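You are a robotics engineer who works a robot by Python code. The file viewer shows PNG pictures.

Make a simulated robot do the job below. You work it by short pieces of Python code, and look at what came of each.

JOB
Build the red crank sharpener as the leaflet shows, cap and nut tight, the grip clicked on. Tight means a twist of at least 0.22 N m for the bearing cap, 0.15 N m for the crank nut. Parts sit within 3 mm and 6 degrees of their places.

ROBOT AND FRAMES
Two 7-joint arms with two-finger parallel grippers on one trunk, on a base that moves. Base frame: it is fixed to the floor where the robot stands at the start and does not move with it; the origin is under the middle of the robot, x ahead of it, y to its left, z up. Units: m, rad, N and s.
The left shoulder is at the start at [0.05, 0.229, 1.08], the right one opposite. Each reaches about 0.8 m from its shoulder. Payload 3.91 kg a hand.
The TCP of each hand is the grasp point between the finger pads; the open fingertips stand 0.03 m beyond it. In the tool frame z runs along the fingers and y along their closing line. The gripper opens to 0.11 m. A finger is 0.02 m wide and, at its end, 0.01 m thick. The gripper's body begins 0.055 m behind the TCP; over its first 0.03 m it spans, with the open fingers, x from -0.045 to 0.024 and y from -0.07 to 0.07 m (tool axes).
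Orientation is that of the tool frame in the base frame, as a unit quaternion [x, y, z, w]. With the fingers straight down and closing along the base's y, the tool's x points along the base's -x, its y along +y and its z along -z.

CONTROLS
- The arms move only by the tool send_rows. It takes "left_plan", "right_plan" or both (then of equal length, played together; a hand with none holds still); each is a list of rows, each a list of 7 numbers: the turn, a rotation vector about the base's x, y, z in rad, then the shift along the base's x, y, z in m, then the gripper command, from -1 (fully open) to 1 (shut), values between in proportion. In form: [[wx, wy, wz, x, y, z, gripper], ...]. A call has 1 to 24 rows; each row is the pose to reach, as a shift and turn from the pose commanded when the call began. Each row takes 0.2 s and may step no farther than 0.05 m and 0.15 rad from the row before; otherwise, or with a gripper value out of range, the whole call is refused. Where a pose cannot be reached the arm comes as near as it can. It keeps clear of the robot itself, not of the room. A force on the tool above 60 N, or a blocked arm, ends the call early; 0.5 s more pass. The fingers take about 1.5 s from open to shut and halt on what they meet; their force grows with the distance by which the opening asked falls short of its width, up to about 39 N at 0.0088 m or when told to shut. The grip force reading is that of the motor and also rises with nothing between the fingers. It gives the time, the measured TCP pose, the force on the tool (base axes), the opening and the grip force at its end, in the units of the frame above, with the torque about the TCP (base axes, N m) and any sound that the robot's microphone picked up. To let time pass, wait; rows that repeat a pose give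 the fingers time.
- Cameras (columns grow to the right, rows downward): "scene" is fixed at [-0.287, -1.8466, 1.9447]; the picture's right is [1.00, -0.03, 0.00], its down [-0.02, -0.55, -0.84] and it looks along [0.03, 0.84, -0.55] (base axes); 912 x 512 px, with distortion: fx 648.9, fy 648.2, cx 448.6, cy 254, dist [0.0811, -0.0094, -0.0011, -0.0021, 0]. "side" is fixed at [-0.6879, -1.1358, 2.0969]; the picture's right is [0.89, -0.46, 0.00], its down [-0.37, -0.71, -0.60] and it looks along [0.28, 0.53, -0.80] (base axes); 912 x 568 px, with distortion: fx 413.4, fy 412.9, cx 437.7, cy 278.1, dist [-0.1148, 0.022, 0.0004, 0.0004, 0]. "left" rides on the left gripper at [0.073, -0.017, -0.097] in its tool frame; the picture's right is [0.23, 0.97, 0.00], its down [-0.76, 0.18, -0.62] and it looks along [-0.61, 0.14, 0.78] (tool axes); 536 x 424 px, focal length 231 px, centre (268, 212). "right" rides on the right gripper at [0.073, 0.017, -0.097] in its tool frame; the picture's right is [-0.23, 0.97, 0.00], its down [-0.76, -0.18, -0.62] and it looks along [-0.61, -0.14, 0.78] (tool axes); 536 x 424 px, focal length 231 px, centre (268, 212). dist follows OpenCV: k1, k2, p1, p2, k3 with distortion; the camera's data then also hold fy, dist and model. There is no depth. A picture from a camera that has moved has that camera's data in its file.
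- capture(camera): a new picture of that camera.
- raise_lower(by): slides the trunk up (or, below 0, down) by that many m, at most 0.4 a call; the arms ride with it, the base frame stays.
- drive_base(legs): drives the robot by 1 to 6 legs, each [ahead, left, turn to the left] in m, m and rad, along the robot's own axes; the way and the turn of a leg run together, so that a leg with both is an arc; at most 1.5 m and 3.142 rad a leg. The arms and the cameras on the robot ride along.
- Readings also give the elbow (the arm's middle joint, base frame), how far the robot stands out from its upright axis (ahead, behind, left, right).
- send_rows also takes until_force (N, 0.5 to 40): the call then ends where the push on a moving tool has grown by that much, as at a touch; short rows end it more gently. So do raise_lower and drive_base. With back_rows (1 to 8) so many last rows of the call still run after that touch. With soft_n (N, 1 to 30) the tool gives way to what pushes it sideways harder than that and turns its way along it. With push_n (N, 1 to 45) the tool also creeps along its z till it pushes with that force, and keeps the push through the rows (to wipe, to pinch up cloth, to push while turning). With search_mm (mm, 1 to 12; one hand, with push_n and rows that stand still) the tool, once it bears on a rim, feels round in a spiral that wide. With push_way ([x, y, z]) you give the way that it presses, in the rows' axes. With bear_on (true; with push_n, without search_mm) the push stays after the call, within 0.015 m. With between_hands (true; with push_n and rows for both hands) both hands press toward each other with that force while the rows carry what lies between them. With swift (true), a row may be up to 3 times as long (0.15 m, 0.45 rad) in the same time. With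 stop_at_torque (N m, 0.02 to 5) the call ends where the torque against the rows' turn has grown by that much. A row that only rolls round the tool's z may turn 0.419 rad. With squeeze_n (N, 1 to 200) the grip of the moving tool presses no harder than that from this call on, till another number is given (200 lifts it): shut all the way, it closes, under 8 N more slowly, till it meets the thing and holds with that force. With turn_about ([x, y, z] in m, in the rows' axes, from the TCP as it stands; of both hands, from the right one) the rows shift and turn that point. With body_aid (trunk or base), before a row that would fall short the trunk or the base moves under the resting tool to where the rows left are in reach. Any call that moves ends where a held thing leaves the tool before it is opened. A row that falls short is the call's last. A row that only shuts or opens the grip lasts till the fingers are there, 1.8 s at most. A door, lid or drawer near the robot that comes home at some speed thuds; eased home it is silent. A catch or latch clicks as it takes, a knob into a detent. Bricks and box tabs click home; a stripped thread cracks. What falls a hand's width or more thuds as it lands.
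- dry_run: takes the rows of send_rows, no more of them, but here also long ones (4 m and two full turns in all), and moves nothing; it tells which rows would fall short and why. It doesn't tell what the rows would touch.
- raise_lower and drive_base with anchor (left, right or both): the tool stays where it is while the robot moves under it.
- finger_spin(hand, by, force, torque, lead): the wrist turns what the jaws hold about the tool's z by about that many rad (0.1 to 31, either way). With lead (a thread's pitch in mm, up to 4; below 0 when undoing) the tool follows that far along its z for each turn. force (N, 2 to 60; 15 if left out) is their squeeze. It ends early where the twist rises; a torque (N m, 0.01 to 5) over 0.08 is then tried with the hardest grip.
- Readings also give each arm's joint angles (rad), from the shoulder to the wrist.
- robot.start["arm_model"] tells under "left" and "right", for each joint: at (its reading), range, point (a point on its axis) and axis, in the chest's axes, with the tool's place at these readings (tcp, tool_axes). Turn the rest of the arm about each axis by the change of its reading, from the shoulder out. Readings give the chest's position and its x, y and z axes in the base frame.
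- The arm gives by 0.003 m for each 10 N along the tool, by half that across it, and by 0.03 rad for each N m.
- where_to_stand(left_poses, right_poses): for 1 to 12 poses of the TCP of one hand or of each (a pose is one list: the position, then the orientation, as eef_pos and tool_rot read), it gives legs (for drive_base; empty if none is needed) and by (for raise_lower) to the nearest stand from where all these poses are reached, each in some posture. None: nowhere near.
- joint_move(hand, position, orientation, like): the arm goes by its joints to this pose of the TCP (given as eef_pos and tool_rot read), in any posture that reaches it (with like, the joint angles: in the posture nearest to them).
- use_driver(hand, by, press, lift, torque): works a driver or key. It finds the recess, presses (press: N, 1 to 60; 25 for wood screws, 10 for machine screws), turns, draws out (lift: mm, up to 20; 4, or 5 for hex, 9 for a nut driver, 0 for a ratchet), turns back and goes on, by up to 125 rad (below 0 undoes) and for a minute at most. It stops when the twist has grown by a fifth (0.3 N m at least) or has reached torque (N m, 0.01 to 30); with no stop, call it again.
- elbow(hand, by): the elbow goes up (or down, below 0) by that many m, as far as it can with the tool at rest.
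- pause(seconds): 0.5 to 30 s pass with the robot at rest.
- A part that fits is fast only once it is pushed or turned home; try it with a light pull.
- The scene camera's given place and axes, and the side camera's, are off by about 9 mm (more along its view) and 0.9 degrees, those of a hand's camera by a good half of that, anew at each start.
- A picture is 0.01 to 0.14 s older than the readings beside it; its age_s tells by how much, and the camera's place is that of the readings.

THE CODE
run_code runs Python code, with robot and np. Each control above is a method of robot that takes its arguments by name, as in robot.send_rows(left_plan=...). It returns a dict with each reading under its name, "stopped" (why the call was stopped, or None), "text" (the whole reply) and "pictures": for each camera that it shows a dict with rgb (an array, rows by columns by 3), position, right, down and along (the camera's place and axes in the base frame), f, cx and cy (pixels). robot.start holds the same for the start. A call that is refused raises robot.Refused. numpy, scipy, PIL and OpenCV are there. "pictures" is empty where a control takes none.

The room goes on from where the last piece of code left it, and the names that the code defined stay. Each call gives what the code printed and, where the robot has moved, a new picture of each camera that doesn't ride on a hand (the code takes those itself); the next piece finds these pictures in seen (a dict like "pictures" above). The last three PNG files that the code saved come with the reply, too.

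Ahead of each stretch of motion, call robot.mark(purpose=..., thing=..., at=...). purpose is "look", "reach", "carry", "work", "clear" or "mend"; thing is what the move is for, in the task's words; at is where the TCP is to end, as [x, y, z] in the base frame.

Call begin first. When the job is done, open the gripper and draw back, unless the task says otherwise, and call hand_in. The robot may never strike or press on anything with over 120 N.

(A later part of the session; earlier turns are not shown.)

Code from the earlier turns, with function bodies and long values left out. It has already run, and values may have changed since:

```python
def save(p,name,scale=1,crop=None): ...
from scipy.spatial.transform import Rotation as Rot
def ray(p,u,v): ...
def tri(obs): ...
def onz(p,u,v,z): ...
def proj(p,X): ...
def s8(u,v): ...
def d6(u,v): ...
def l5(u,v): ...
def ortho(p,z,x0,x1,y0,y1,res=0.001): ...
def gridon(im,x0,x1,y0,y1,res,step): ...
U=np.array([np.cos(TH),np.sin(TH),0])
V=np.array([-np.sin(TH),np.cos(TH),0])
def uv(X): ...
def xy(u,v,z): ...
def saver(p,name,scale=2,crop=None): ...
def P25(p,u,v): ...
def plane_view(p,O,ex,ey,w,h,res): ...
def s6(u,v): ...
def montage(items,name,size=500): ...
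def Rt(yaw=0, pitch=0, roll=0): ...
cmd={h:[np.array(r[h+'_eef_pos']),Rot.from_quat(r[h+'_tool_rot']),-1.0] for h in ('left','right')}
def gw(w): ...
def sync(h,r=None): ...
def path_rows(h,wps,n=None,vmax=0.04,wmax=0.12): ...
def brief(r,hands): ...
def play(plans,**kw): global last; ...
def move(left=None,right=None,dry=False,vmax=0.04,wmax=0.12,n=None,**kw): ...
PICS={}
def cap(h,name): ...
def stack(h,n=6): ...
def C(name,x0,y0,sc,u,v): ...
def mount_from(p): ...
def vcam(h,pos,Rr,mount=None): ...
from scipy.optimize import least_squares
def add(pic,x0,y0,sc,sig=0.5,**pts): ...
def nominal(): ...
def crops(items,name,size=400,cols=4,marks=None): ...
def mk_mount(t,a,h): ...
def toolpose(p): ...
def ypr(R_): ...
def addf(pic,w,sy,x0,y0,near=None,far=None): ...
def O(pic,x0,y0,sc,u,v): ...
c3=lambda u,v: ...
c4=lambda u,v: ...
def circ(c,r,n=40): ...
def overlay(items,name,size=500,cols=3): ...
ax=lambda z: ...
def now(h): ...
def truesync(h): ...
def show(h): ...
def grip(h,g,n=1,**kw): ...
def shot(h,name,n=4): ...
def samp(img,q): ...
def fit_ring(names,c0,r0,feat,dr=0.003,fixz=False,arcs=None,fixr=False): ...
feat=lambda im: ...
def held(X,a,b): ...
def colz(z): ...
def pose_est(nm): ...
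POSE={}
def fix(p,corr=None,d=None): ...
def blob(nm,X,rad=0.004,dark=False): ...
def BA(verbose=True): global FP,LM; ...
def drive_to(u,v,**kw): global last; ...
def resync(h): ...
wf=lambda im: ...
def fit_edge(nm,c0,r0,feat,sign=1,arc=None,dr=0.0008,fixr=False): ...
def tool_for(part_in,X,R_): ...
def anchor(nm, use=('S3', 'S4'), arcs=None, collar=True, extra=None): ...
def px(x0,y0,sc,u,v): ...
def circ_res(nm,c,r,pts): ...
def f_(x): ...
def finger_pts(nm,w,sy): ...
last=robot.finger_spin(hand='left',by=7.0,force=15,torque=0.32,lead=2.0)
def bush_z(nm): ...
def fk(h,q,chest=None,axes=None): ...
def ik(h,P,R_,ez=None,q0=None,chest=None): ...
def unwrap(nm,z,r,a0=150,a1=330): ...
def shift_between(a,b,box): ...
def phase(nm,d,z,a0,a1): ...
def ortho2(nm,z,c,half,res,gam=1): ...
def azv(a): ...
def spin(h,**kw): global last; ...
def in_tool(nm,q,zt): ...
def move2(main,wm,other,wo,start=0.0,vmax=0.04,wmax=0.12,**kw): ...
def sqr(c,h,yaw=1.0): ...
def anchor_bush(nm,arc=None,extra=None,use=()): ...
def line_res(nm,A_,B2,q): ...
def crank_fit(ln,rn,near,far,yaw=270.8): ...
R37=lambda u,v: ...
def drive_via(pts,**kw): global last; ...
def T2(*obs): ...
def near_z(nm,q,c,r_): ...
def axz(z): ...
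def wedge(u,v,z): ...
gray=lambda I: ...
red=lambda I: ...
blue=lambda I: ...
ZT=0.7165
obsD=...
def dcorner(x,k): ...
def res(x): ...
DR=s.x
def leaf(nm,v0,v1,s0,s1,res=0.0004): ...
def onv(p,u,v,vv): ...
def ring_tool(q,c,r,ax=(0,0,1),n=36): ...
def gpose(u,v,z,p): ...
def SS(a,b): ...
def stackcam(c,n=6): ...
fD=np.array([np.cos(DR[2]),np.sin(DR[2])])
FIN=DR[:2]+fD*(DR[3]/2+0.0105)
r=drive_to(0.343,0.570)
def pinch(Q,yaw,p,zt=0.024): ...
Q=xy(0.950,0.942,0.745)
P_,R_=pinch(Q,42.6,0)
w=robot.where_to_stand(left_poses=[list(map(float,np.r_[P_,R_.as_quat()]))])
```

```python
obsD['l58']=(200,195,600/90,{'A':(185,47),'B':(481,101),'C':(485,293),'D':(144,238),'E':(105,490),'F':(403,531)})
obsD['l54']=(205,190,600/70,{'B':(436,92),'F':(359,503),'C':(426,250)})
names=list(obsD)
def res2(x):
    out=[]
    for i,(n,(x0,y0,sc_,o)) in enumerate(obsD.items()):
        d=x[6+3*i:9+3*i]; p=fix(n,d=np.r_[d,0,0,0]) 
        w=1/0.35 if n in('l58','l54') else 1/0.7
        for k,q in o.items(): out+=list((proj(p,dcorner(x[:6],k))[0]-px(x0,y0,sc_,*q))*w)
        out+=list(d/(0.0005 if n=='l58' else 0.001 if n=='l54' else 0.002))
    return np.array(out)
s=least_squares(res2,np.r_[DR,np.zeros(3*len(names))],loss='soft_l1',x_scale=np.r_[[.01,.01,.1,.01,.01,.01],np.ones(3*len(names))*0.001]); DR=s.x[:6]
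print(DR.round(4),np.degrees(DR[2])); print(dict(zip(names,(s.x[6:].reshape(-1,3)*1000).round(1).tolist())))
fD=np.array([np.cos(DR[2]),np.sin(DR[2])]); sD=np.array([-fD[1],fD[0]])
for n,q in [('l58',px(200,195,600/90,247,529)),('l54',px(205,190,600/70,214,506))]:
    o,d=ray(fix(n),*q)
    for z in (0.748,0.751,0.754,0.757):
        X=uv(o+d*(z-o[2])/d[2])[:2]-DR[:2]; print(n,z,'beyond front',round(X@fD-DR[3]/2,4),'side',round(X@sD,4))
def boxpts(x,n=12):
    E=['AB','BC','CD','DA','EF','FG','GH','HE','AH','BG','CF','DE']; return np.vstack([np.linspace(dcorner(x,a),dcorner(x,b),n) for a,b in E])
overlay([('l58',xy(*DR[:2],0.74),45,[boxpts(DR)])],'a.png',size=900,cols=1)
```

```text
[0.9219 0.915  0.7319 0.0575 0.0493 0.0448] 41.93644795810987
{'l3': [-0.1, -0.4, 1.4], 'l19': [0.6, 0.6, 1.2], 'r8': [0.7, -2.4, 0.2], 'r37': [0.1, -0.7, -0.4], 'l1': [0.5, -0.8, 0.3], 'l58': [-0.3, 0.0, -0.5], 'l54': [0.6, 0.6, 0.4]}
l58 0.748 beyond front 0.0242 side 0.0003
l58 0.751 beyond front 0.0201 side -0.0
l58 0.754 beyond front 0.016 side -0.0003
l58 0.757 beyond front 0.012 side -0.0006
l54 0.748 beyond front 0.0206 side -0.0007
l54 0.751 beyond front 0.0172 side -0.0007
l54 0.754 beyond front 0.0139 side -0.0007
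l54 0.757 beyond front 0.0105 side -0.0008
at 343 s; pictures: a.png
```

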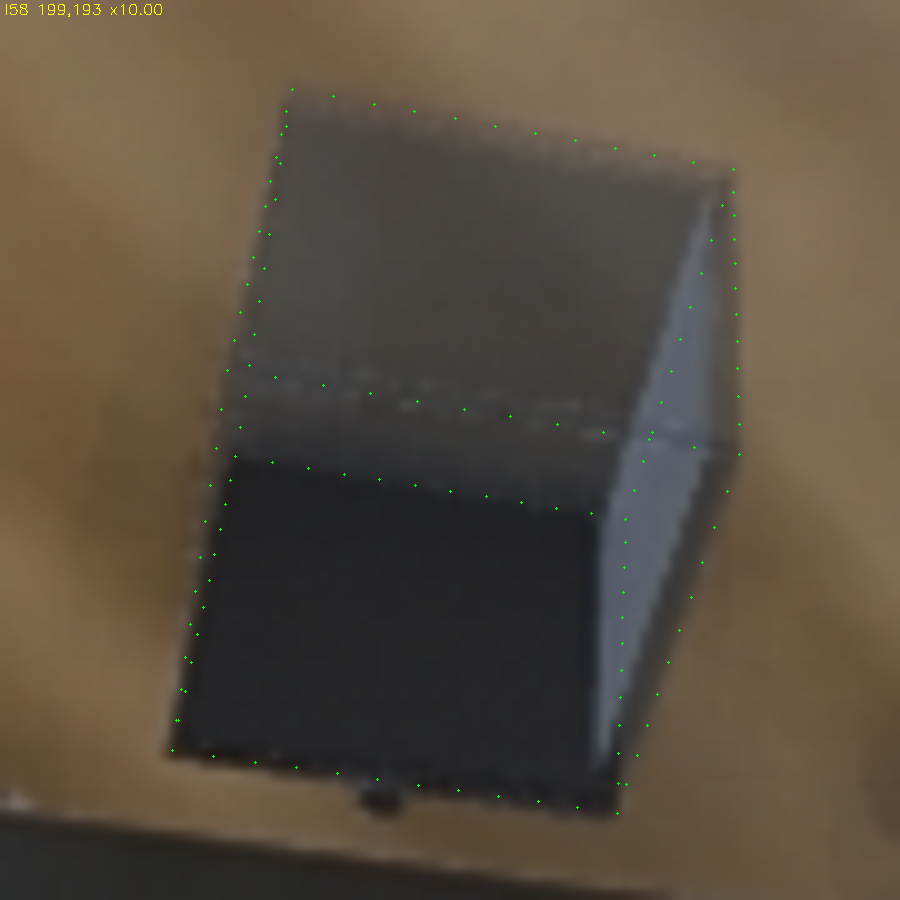

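```python
print('purple',uv(onz(fix('l58'),300,272,ZT)).round(3))
yD=np.degrees(DR[2]); PD=7.0
def tippose(s_,z,p=PD,side=0.0):
    c=DR[:2]+fD*(DR[3]/2+s_)+sD*side; R_=Rt(yD,p); return xy(c[0],c[1],z)-R_.apply([0,0,0.03]),R_
wl=[(*tippose(-0.06,0.772,4),gw(0.08)),(*tippose(-0.018,0.748),gw(0.078)),(*tippose(0.015,0.738),gw(0.07))]
d=move(left=wl,dry=True,vmax=0.025)
if 'every row' in d['text']:
    robot.mark(purpose='reach',thing='drawer',at=[float(x) for x in wl[-1][0]])
    r=move(left=wl,vmax=0.025)
    shot('left','l59'); shot('right','r59')
    saver(PICS['l59'],'a.png')
    print(uv(wl[-1][0]),uv(fix('l59')['P']),uv(np.array(last['left_elbow'])))
```

```text
purple [0.915 1.03  0.716]
8 rows: every row is in reach
left uvz [0.9508 0.9407 0.768 ] yaw,pitch,roll [41.8  6.9 -0.2] F [-0.7 -0.5 -1. ] M [0.01 0.   0.01] w 0.0699 gf 0.0 q [1.335, 0.421, -1.438, 0.325, -1.744, 1.281, -2.492]
stopped: None t 345.1 chest [0.3078 0.5433 1.0793]
left joints allow a turn about the tool's z of: [0.524, -5.411]
stops so far: 2
[0.9517 0.9418 0.7678] [0.9505 0.9405 0.7673] [0.6412 0.8789 1.0119]
at 345 s; pictures: scene, side, a.png
```

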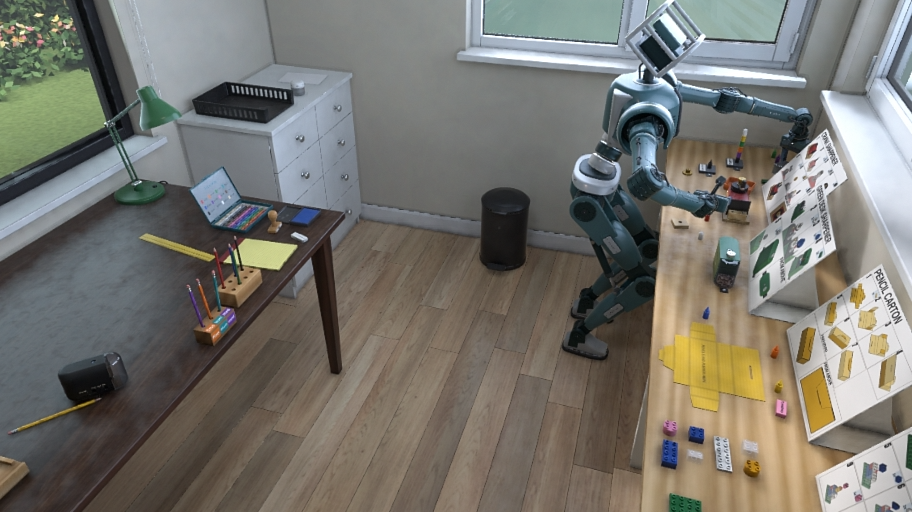

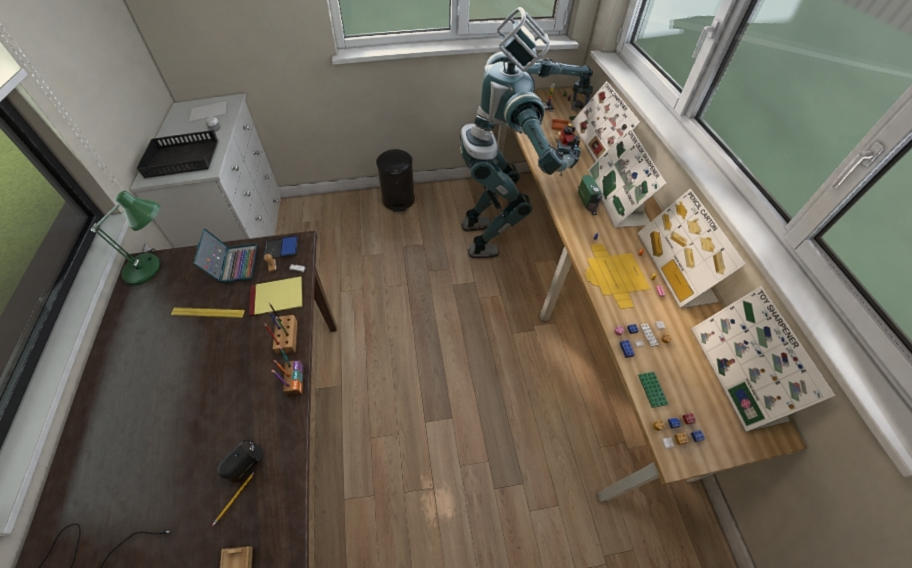

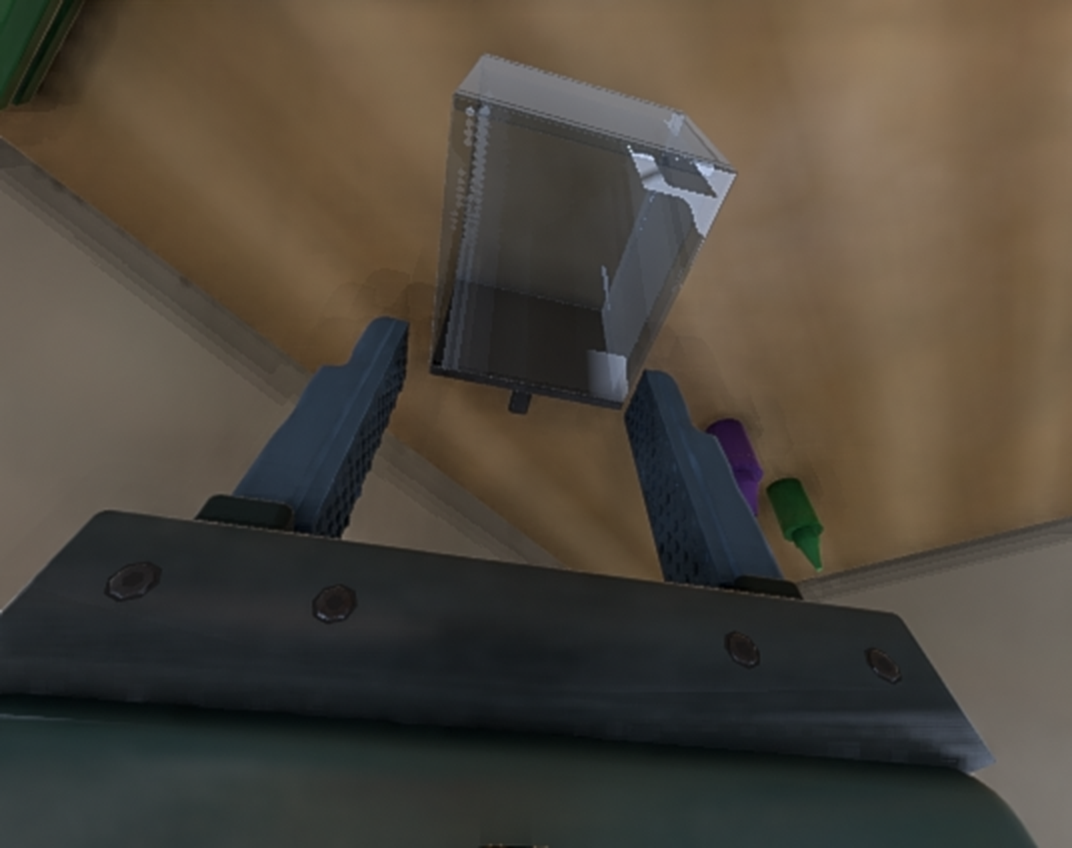

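```python
PICS['l59']['rgb']=stack('left',10)
def crop_gain(items,name,size=450,cols=4,g=1.8):
    for nm in {i[0] for i in items}: PICS['_'+nm]=dict(PICS[nm],rgb=255*(PICS[nm]['rgb']/255.)**(1/g))
    crops([('_'+i[0],)+tuple(i[1:]) for i in items],name,size=size,cols=cols)
crop_gain([('l59',236,38,15),('l59',341,57,15),('l59',365,86,15),('l59',216,185,15),('l59',311,200,15),('l59',260,200,15),('l59',235,143,15),('l59',303,155,15)],'a.png',g=1.4)
```

```text
at 345 s; pictures: a.png
```

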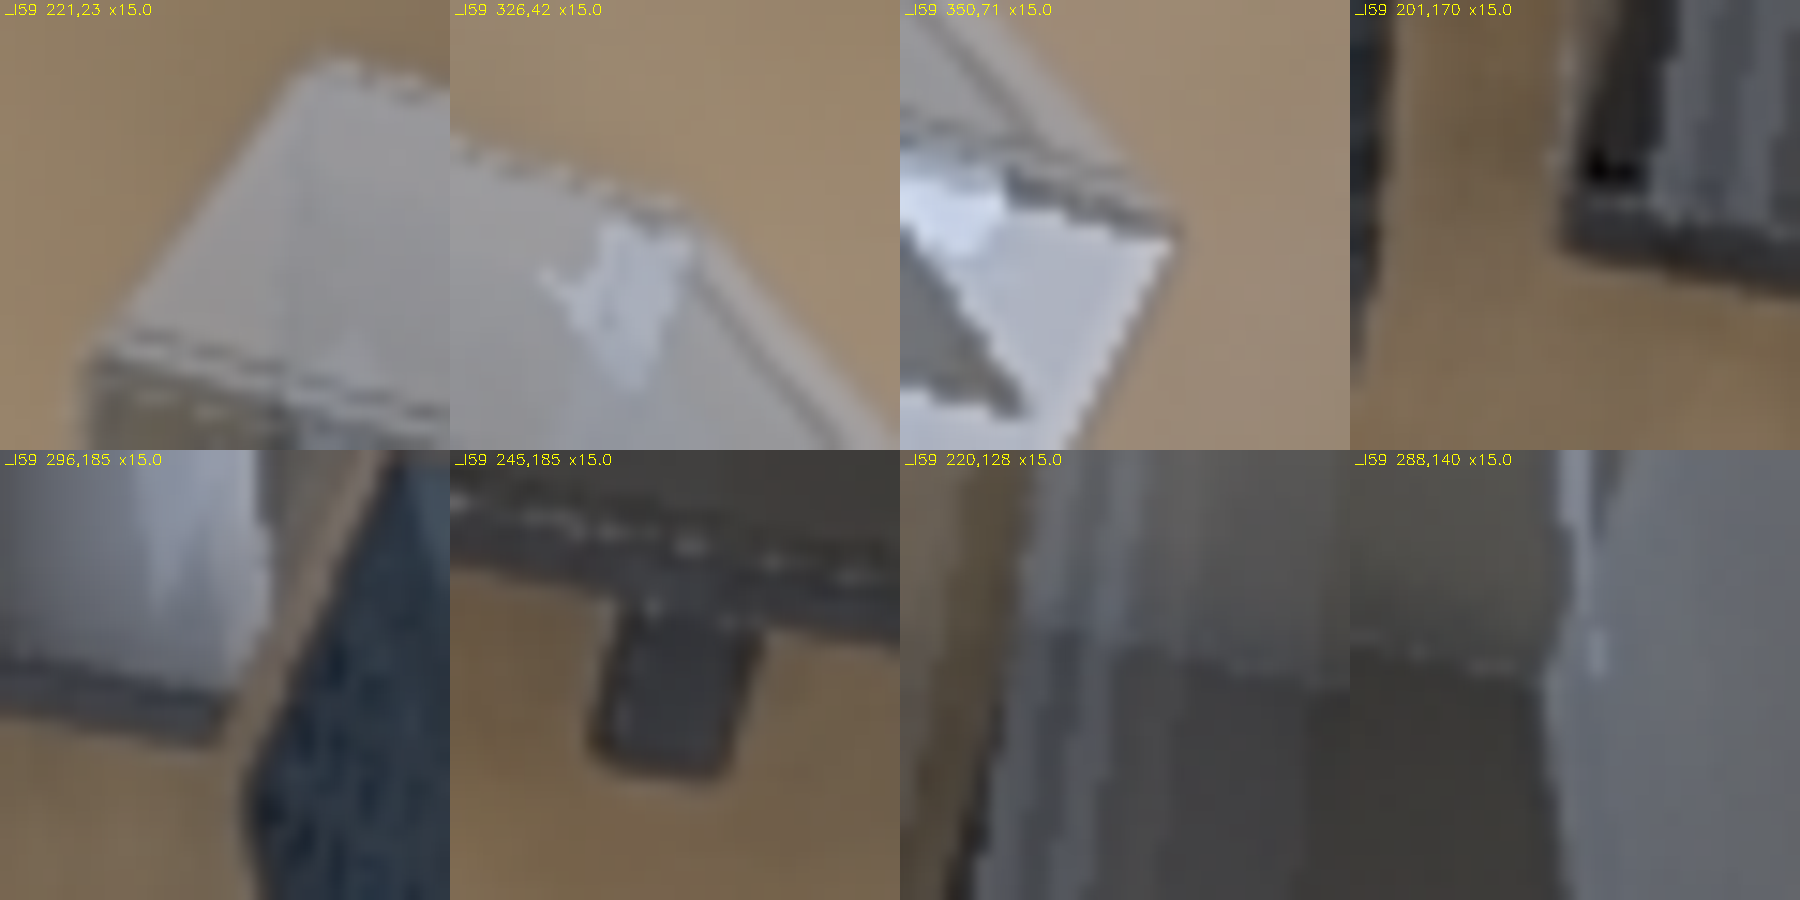

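```python
c59={'A':px(221,23,15,318,50),'D':px(221,23,15,80,358),'B':px(326,42,15,240,200),'C':px(350,71,15,283,228),'E':px(201,170,15,200,252),'F':px(296,185,15,215,303)}
obsD['l59']=(0,0,1,{k:tuple(q) for k,q in c59.items()})
names=list(obsD)
def res2(x):
    out=[]
    for i,(n,(x0,y0,sc_,o)) in enumerate(obsD.items()):
        d=x[6+3*i:9+3*i]; p=fix(n,d=np.r_[d,0,0,0]) 
        w=1/0.35 if n in('l58','l54','l59') else 1/0.7
        for k,q in o.items(): out+=list((proj(p,dcorner(x[:6],k))[0]-px(x0,y0,sc_,*q))*w)
        out+=list(d/(0.0006 if n in('l58','l59') else 0.001 if n=='l54' else 0.002))
    return np.array(out)
s=least_squares(res2,np.r_[DR,np.zeros(3*len(names))],loss='soft_l1',x_scale=np.r_[[.01,.01,.1,.01,.01,.01],np.ones(3*len(names))*0.001]); DR=s.x[:6]
print(DR.round(4),np.degrees(DR[2])); print(dict(zip(names,(s.x[6:].reshape(-1,3)*1000).round(1).tolist()))); print(np.round(s.fun[-15:],1))
q=fix('l59',d=np.r_[s.x[-3:],0,0,0]); POSE['l59']=(q['P'],q['R'])
fD=np.array([np.cos(DR[2]),np.sin(DR[2])]); sD=np.array([-fD[1],fD[0]])
def dl(X): X=uv(X); Y=X[:2]-DR[:2]; return np.array([Y@fD-DR[3]/2,Y@sD,X[2]-ZT]).round(4)
print('tip centre',dl(q['P']+q['R'].apply([0,0,0.03])),'edge at plate top',dl(q['P']+q['R'].apply([0.01,0,0.005])),'yaw',np.degrees(np.arctan2(*(-uv(q['R'].apply([1,0,0]))[1::-1]))))
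X,e=tri([(q,*px(245,185,15,206,333)),(fix('l58'),*px(200,195,600/90,247,529)),(fix('l54'),*px(205,190,600/70,214,506))]); print('fin tip top',dl(X),e)
for z in (0.750,0.753,0.756): print(dl(onz(q,*px(245,185,15,137,305),z)),dl(onz(q,*px(245,185,15,277,330),z)))
overlay([('l59',xy(*DR[:2],0.75),115,[boxpts(DR,25)])],'a.png',size=1000,cols=1)
```

```text
[0.9213 0.9142 0.727  0.0578 0.049  0.0452] 41.65594629136578
{'l3': [-0.2, -0.9, 1.3], 'l19': [0.3, 0.1, 1.1], 'r8': [0.4, -2.7, -0.0], 'r37': [-0.0, -0.6, -0.5], 'l1': [0.1, -1.1, -0.1], 'l58': [-0.8, -0.3, -0.6], 'l54': [0.2, 0.3, 0.3], 'l59': [0.4, 1.1, -1.7]}
[-1.2  0.4 -0.3 -0.1  1.6  1.2 -0.1 -0.2  1.6 -0.  -0.2 -1.   0.7  1.8
 -2.8]
tip centre [0.0148 0.001  0.0193] edge at plate top [0.0019 0.001  0.043 ] yaw 41.79433910610647
fin tip top [ 0.0123 -0.0003  0.0405] [0.0003516745465225658, 0.0003312522310395013, 0.0006131036911722929]
[ 0.0186 -0.0025  0.0335] [0.0186 0.0032 0.0335]
[ 0.0158 -0.0028  0.0365] [0.0158 0.0027 0.0365]
[ 0.0129 -0.0031  0.0395] [0.0129 0.0022 0.0395]
at 345 s; pictures: a.png
```

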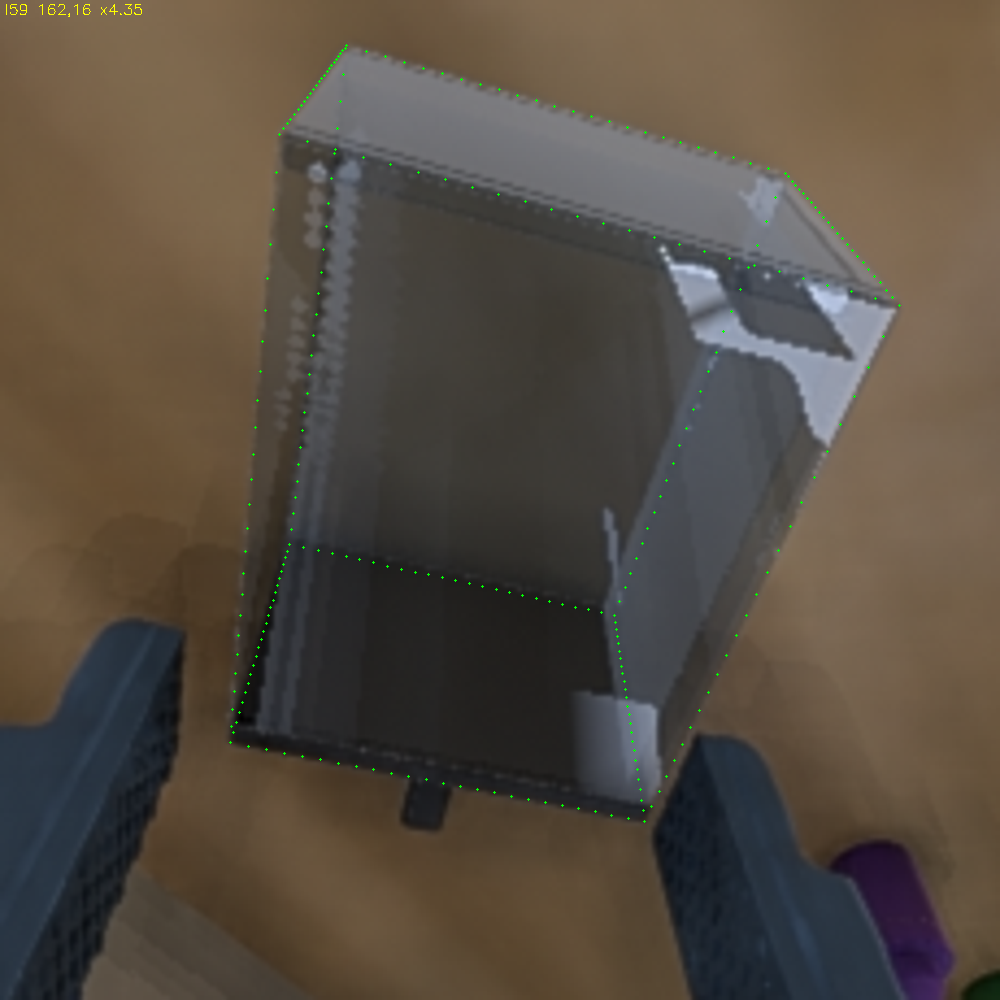

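```python
dd=-0.001*(sD[0]*U+sD[1]*V)
r=play({'left':np.array([np.r_[0,0,0,dd*0.6,gw(0.05)],np.r_[0,0,0,dd,gw(0.03)],np.r_[0,0,0,dd,gw(0.012)],np.r_[0,0,0,dd,1.0],np.r_[0,0,0,dd,1.0]])})
shot('left','l60',8); saver(PICS['l60'],'a.png')
```

```text
left uvz [0.9512 0.9403 0.7671] yaw,pitch,roll [41.8  6.9 -0.2] F [-0.   0.7  0.6] M [-0.02  0.02 -0.02] w 0.005 gf 39.5 q [1.339, 0.401, -1.438, 0.29, -1.742, 1.278, -2.508]
stopped: None t 347.7 chest [0.3077 0.5435 1.0793]
left joints allow a turn about the tool's z of: [0.524, -5.585]
stops so far: 2
at 348 s; pictures: scene, side, a.png
```

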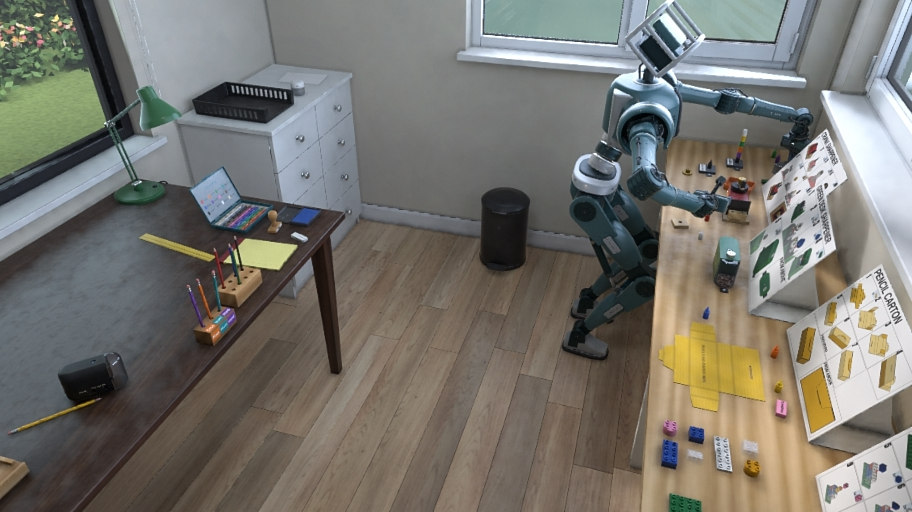

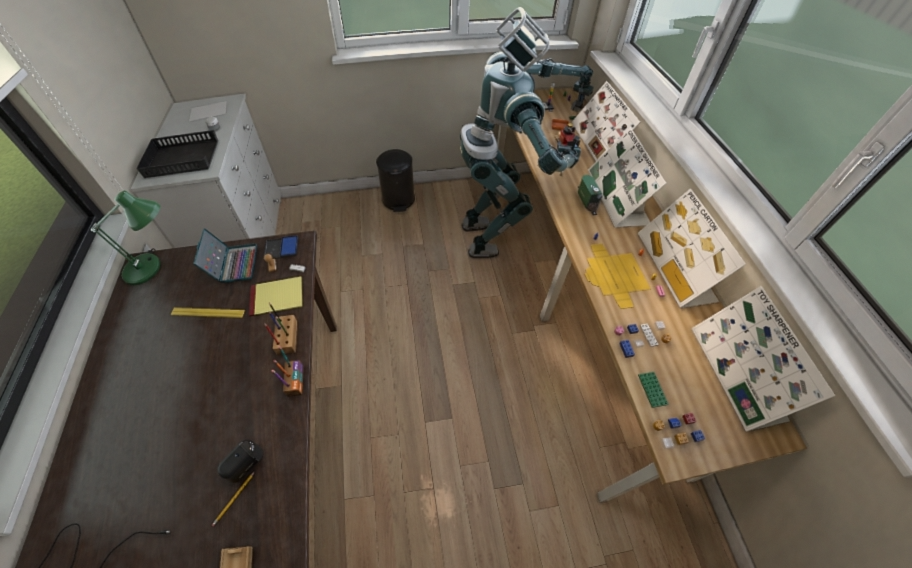

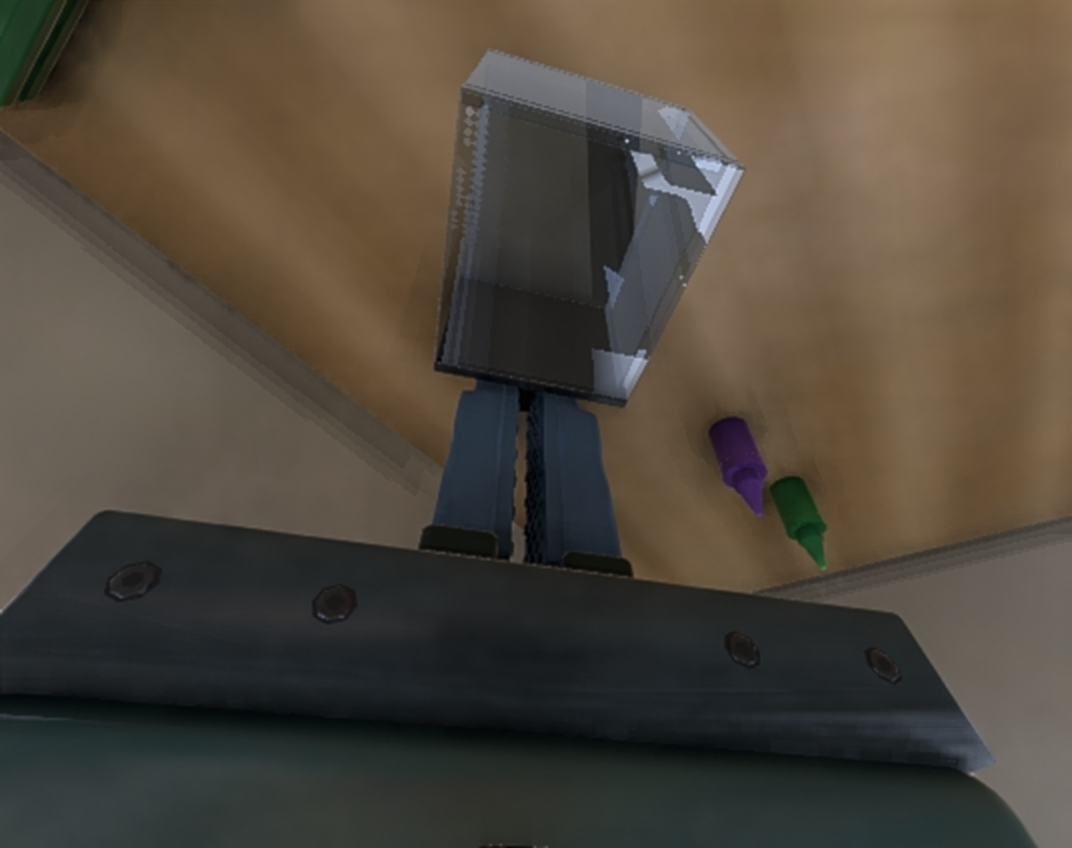

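```python
def tp(u,v,z,yaw,p=PD): R_=Rt(yaw,p); return (xy(u,v,z)-R_.apply([0,0,0.03]),R_,1.0)
t0=uv(cmd['left'][0]+cmd['left'][1].apply([0,0,0.03])); print(t0)
wl=[tp(t0[0]-0.004,t0[1]-0.0035,t0[2]+0.010,yD),tp(0.915,0.912,0.767,45),tp(0.81,0.845,0.80,72),tp(0.675,0.74,0.803,115),tp(0.597,0.62,0.786,155),tp(0.600,0.516,0.7575,180)]
rows=path_rows('left',wl,None,0.04,0.13); print(len(rows))
q_=np.array(last['left_joint angles'])
for row in rows[::2]:
    P_=cmd['left'][0]+row[3:6]; R_=Rot.from_rotvec(row[:3])*cmd['left'][1]
    q_,el,e=ik('left',P_,R_,ez=1.02,q0=q_)
    cs=np.array([uv(P_+R_.apply([0,0,0.03])+(R_*Rt(0,PD).inv()).apply(xy(-a,b,-0.02))) for a in (0.015,0.073) for b in(-0.025,0.025)])
    print(uv(P_).round(3),'wrist',uv(P_-R_.apply([0,0,0.19])).round(3),'elbow',el.round(3),'box u',cs[:,0].min().round(3),cs[:,0].max().round(3),'v',cs[:,1].min().round(3),cs[:,1].max().round(3),'z',cs[:,2].min().round(3))
d=move(left=wl,dry=True,wmax=0.13)
```

```text
[0.9551 0.9435 0.738 ]
25
[0.946 0.936 0.78 ] wrist [0.929 0.92  0.969] elbow [0.633 0.905 1.02 ] box u 0.878 0.955 v 0.871 0.947 z 0.73
[0.914 0.91  0.796] wrist [0.897 0.894 0.985] elbow [0.605 0.953 1.02 ] box u 0.847 0.923 v 0.844 0.92 z 0.746
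[0.873 0.883 0.813] wrist [0.859 0.864 1.002] elbow [0.582 0.98  1.02 ] box u 0.811 0.886 v 0.812 0.889 z 0.763
[0.825 0.853 0.828] wrist [0.816 0.831 1.016] elbow [0.565 0.997 1.02 ] box u 0.775 0.844 v 0.779 0.852 z 0.778
[0.778 0.819 0.831] wrist [0.774 0.797 1.02 ] elbow [0.557 1.004 1.02 ] box u 0.742 0.801 v 0.747 0.812 z 0.781
[0.731 0.785 0.832] wrist [0.733 0.762 1.021] elbow [0.556 1.005 1.02 ] box u 0.707 0.762 v 0.713 0.776 z 0.782
[0.688 0.748 0.833] wrist [0.696 0.726 1.021] elbow [0.565 0.997 1.02 ] box u 0.669 0.736 v 0.674 0.746 z 0.783
[0.651 0.709 0.831] wrist [0.665 0.69  1.02 ] elbow [0.583 0.979 1.02 ] box u 0.637 0.712 v 0.638 0.714 z 0.781
[0.62  0.667 0.825] wrist [0.638 0.652 1.014] elbow [0.606 0.951 1.02 ] box u 0.613 0.689 v 0.603 0.679 z 0.775
[0.602 0.627 0.817] wrist [0.623 0.616 1.006] elbow [0.628 0.916 1.02 ] box u 0.601 0.675 v 0.572 0.643 z 0.768
[0.597 0.586 0.808] wrist [0.619 0.58  0.997] elbow [0.645 0.878 1.02 ] box u 0.601 0.671 v 0.543 0.607 z 0.758
[0.599 0.546 0.797] wrist [0.622 0.544 0.985] elbow [0.656 0.84  1.02 ] box u 0.607 0.671 v 0.513 0.57 z 0.747
[0.604 0.516 0.787] wrist [0.627 0.516 0.976] elbow [0.661 0.811 1.02 ] box u 0.615 0.673 v 0.491 0.541 z 0.737
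25 rows: every row is in reach
at 348 s; pictures: scene, side
```

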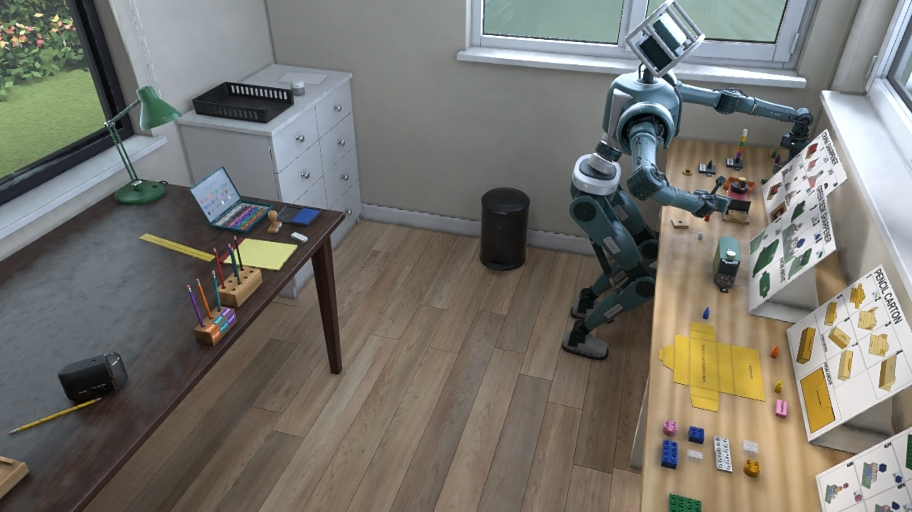

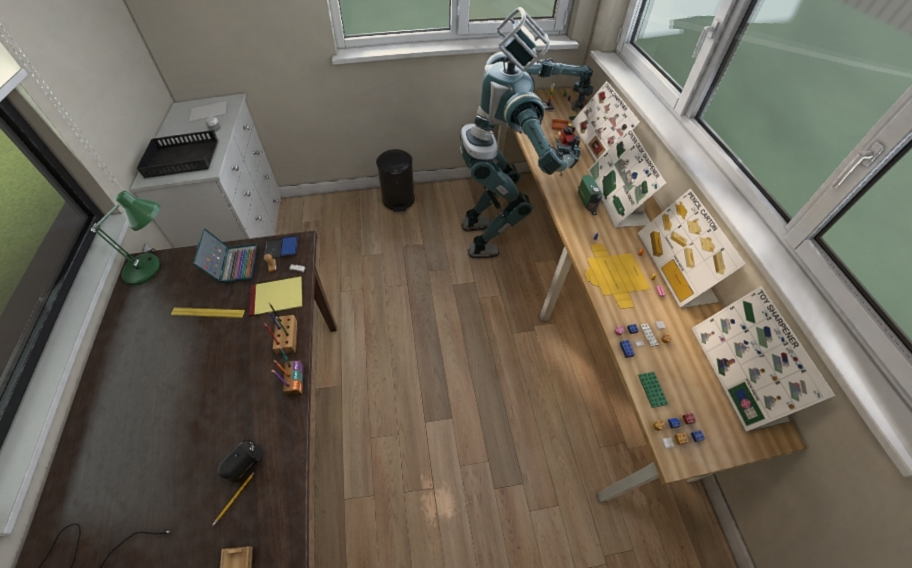

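```python
rows=path_rows('left',wl,24)
dd_=np.diff(np.vstack([np.r_[np.zeros(6),1],rows]),axis=0); print(np.linalg.norm(dd_[:,:3],axis=1).max(),np.linalg.norm(dd_[:,3:6],axis=1).max())
robot.mark(purpose='carry',thing='drawer',at=[float(x) for x in wl[-1][0]])
if np.linalg.norm(dd_[:,:3],axis=1).max()<0.149 and np.linalg.norm(dd_[:,3:6],axis=1).max()<0.0495: r=play({'left':rows})
else: r=move(left=wl,wmax=0.13)
shot('left','l61',8); shot('right','r61',8); saver(PICS['l61'],'a.png'); saver(PICS['r61'],'b.png')
```

```text
0.13476643211856754 0.0303298563826016
left uvz [0.6046 0.5152 0.7865] yaw,pitch,roll [179.7   7.    0.2] F [-0.3  0.2 -0.3] M [-0.04  0.04 -0.03] w 0.005 gf 39.1 q [1.086, 0.208, -1.464, 1.911, -1.899, 1.71, 1.66]
stopped: None t 353.0 chest [0.3077 0.5436 1.0796]
left joints allow a turn about the tool's z of: [4.712, -1.396]
stops so far: 2
at 353 s; pictures: scene, side, a.png, b.png
```

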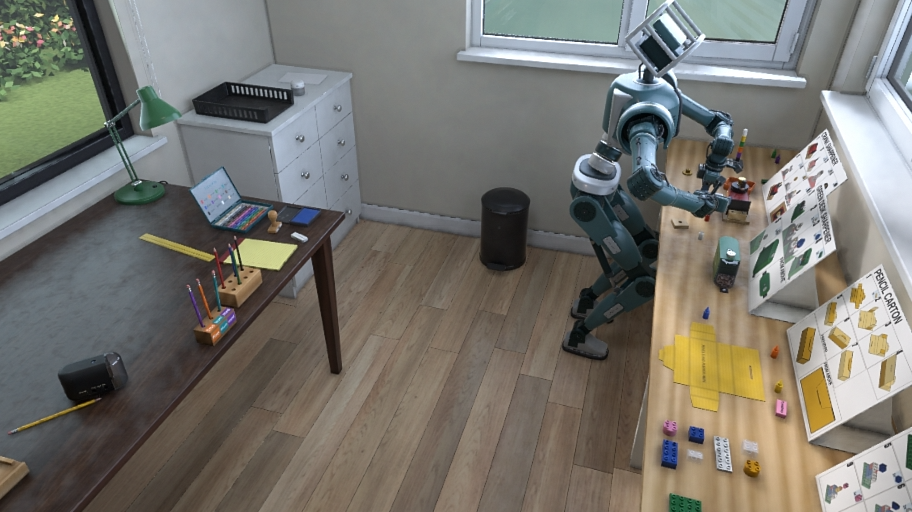

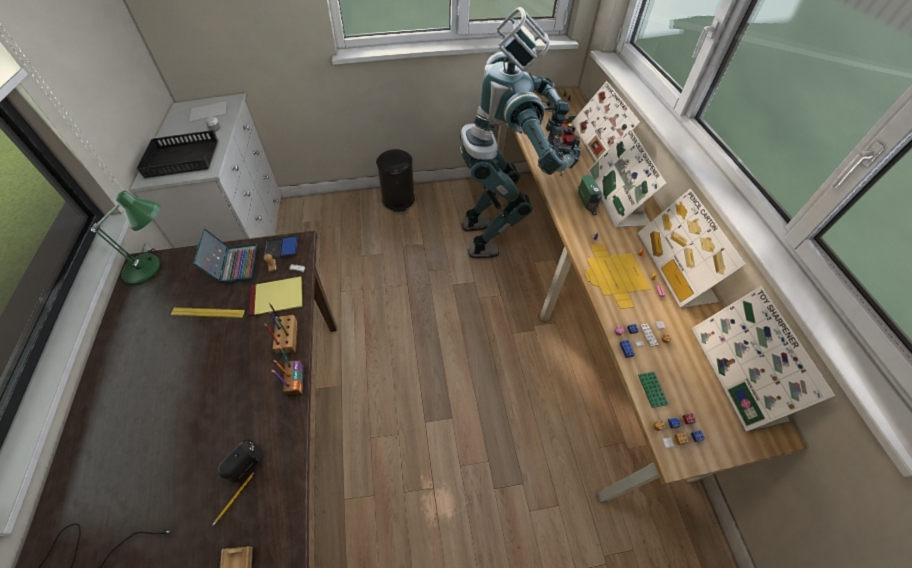

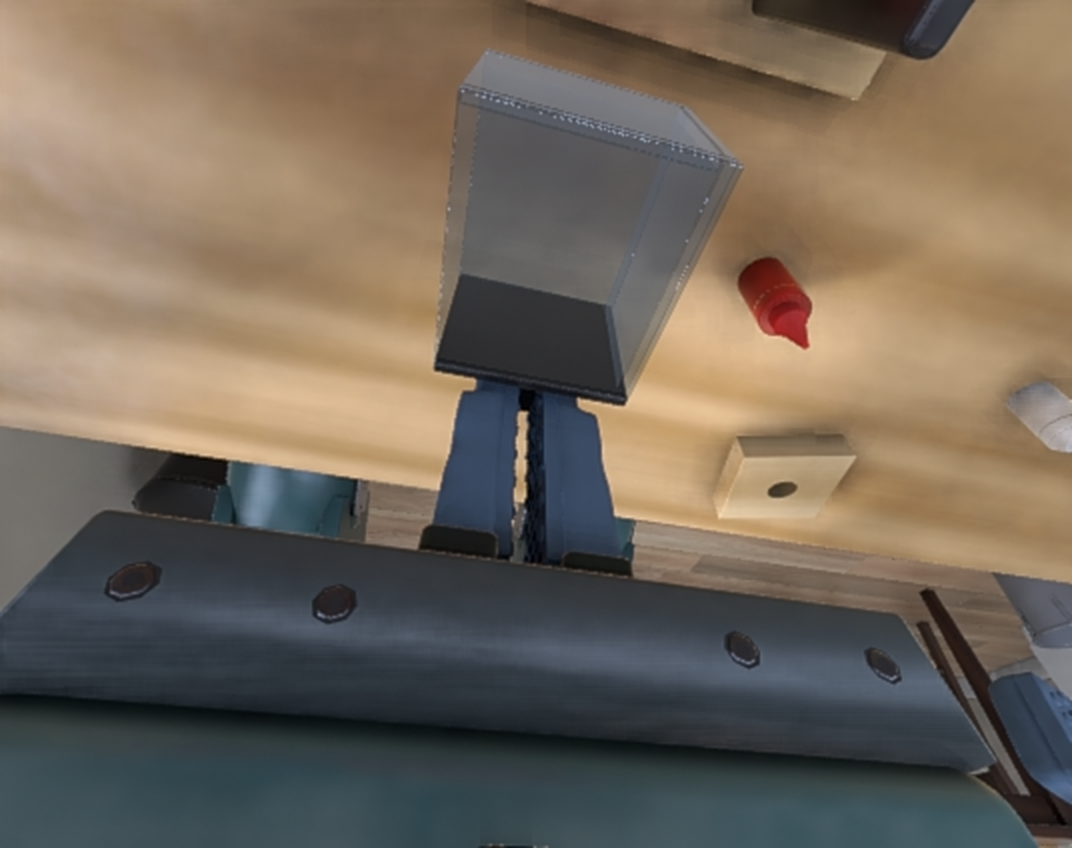

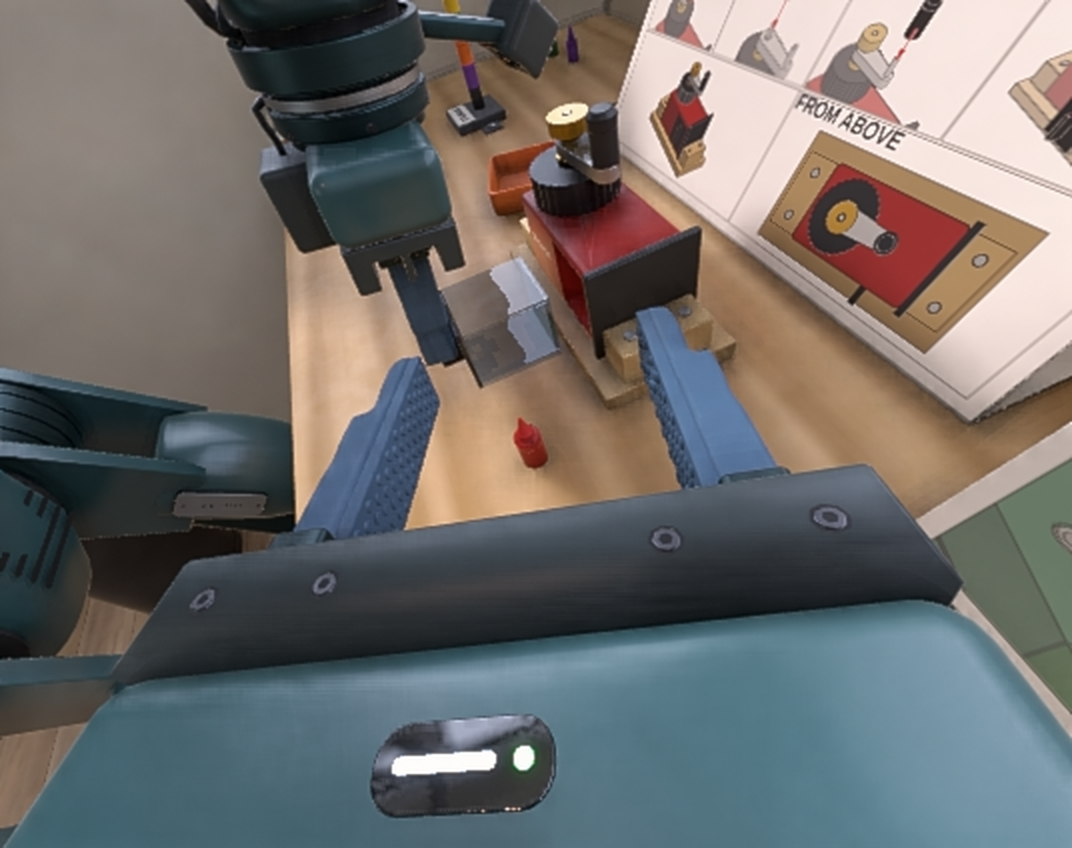

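```python
crop_gain([('r61',250,160,40),('r61',288,148,36),('r57',312,112,36)],'a.png',size=600,cols=3,g=1.3)
crop_gain([('l61',236,38,15),('l61',341,54,15),('l61',365,84,15),('l61',219,183,15),('l61',311,198,15),('l61',380,15,15),('l61',428,42,15),('l61',462,18,15)],'b.png',g=1.4)
POSE.pop('l52',None); anchor('l52',collar=False)
crop_gain([('l52',192,132,45),('l53',200,78,45),('l18',85,153,45)],'c.png',size=600,cols=3,g=1.3)
```

```text
l52 anchored on 2 shift [0.     0.0002 0.0001] res [ 0.  -0.4  0.1  0.5]
at 353 s; pictures: a.png, b.png, c.png
```

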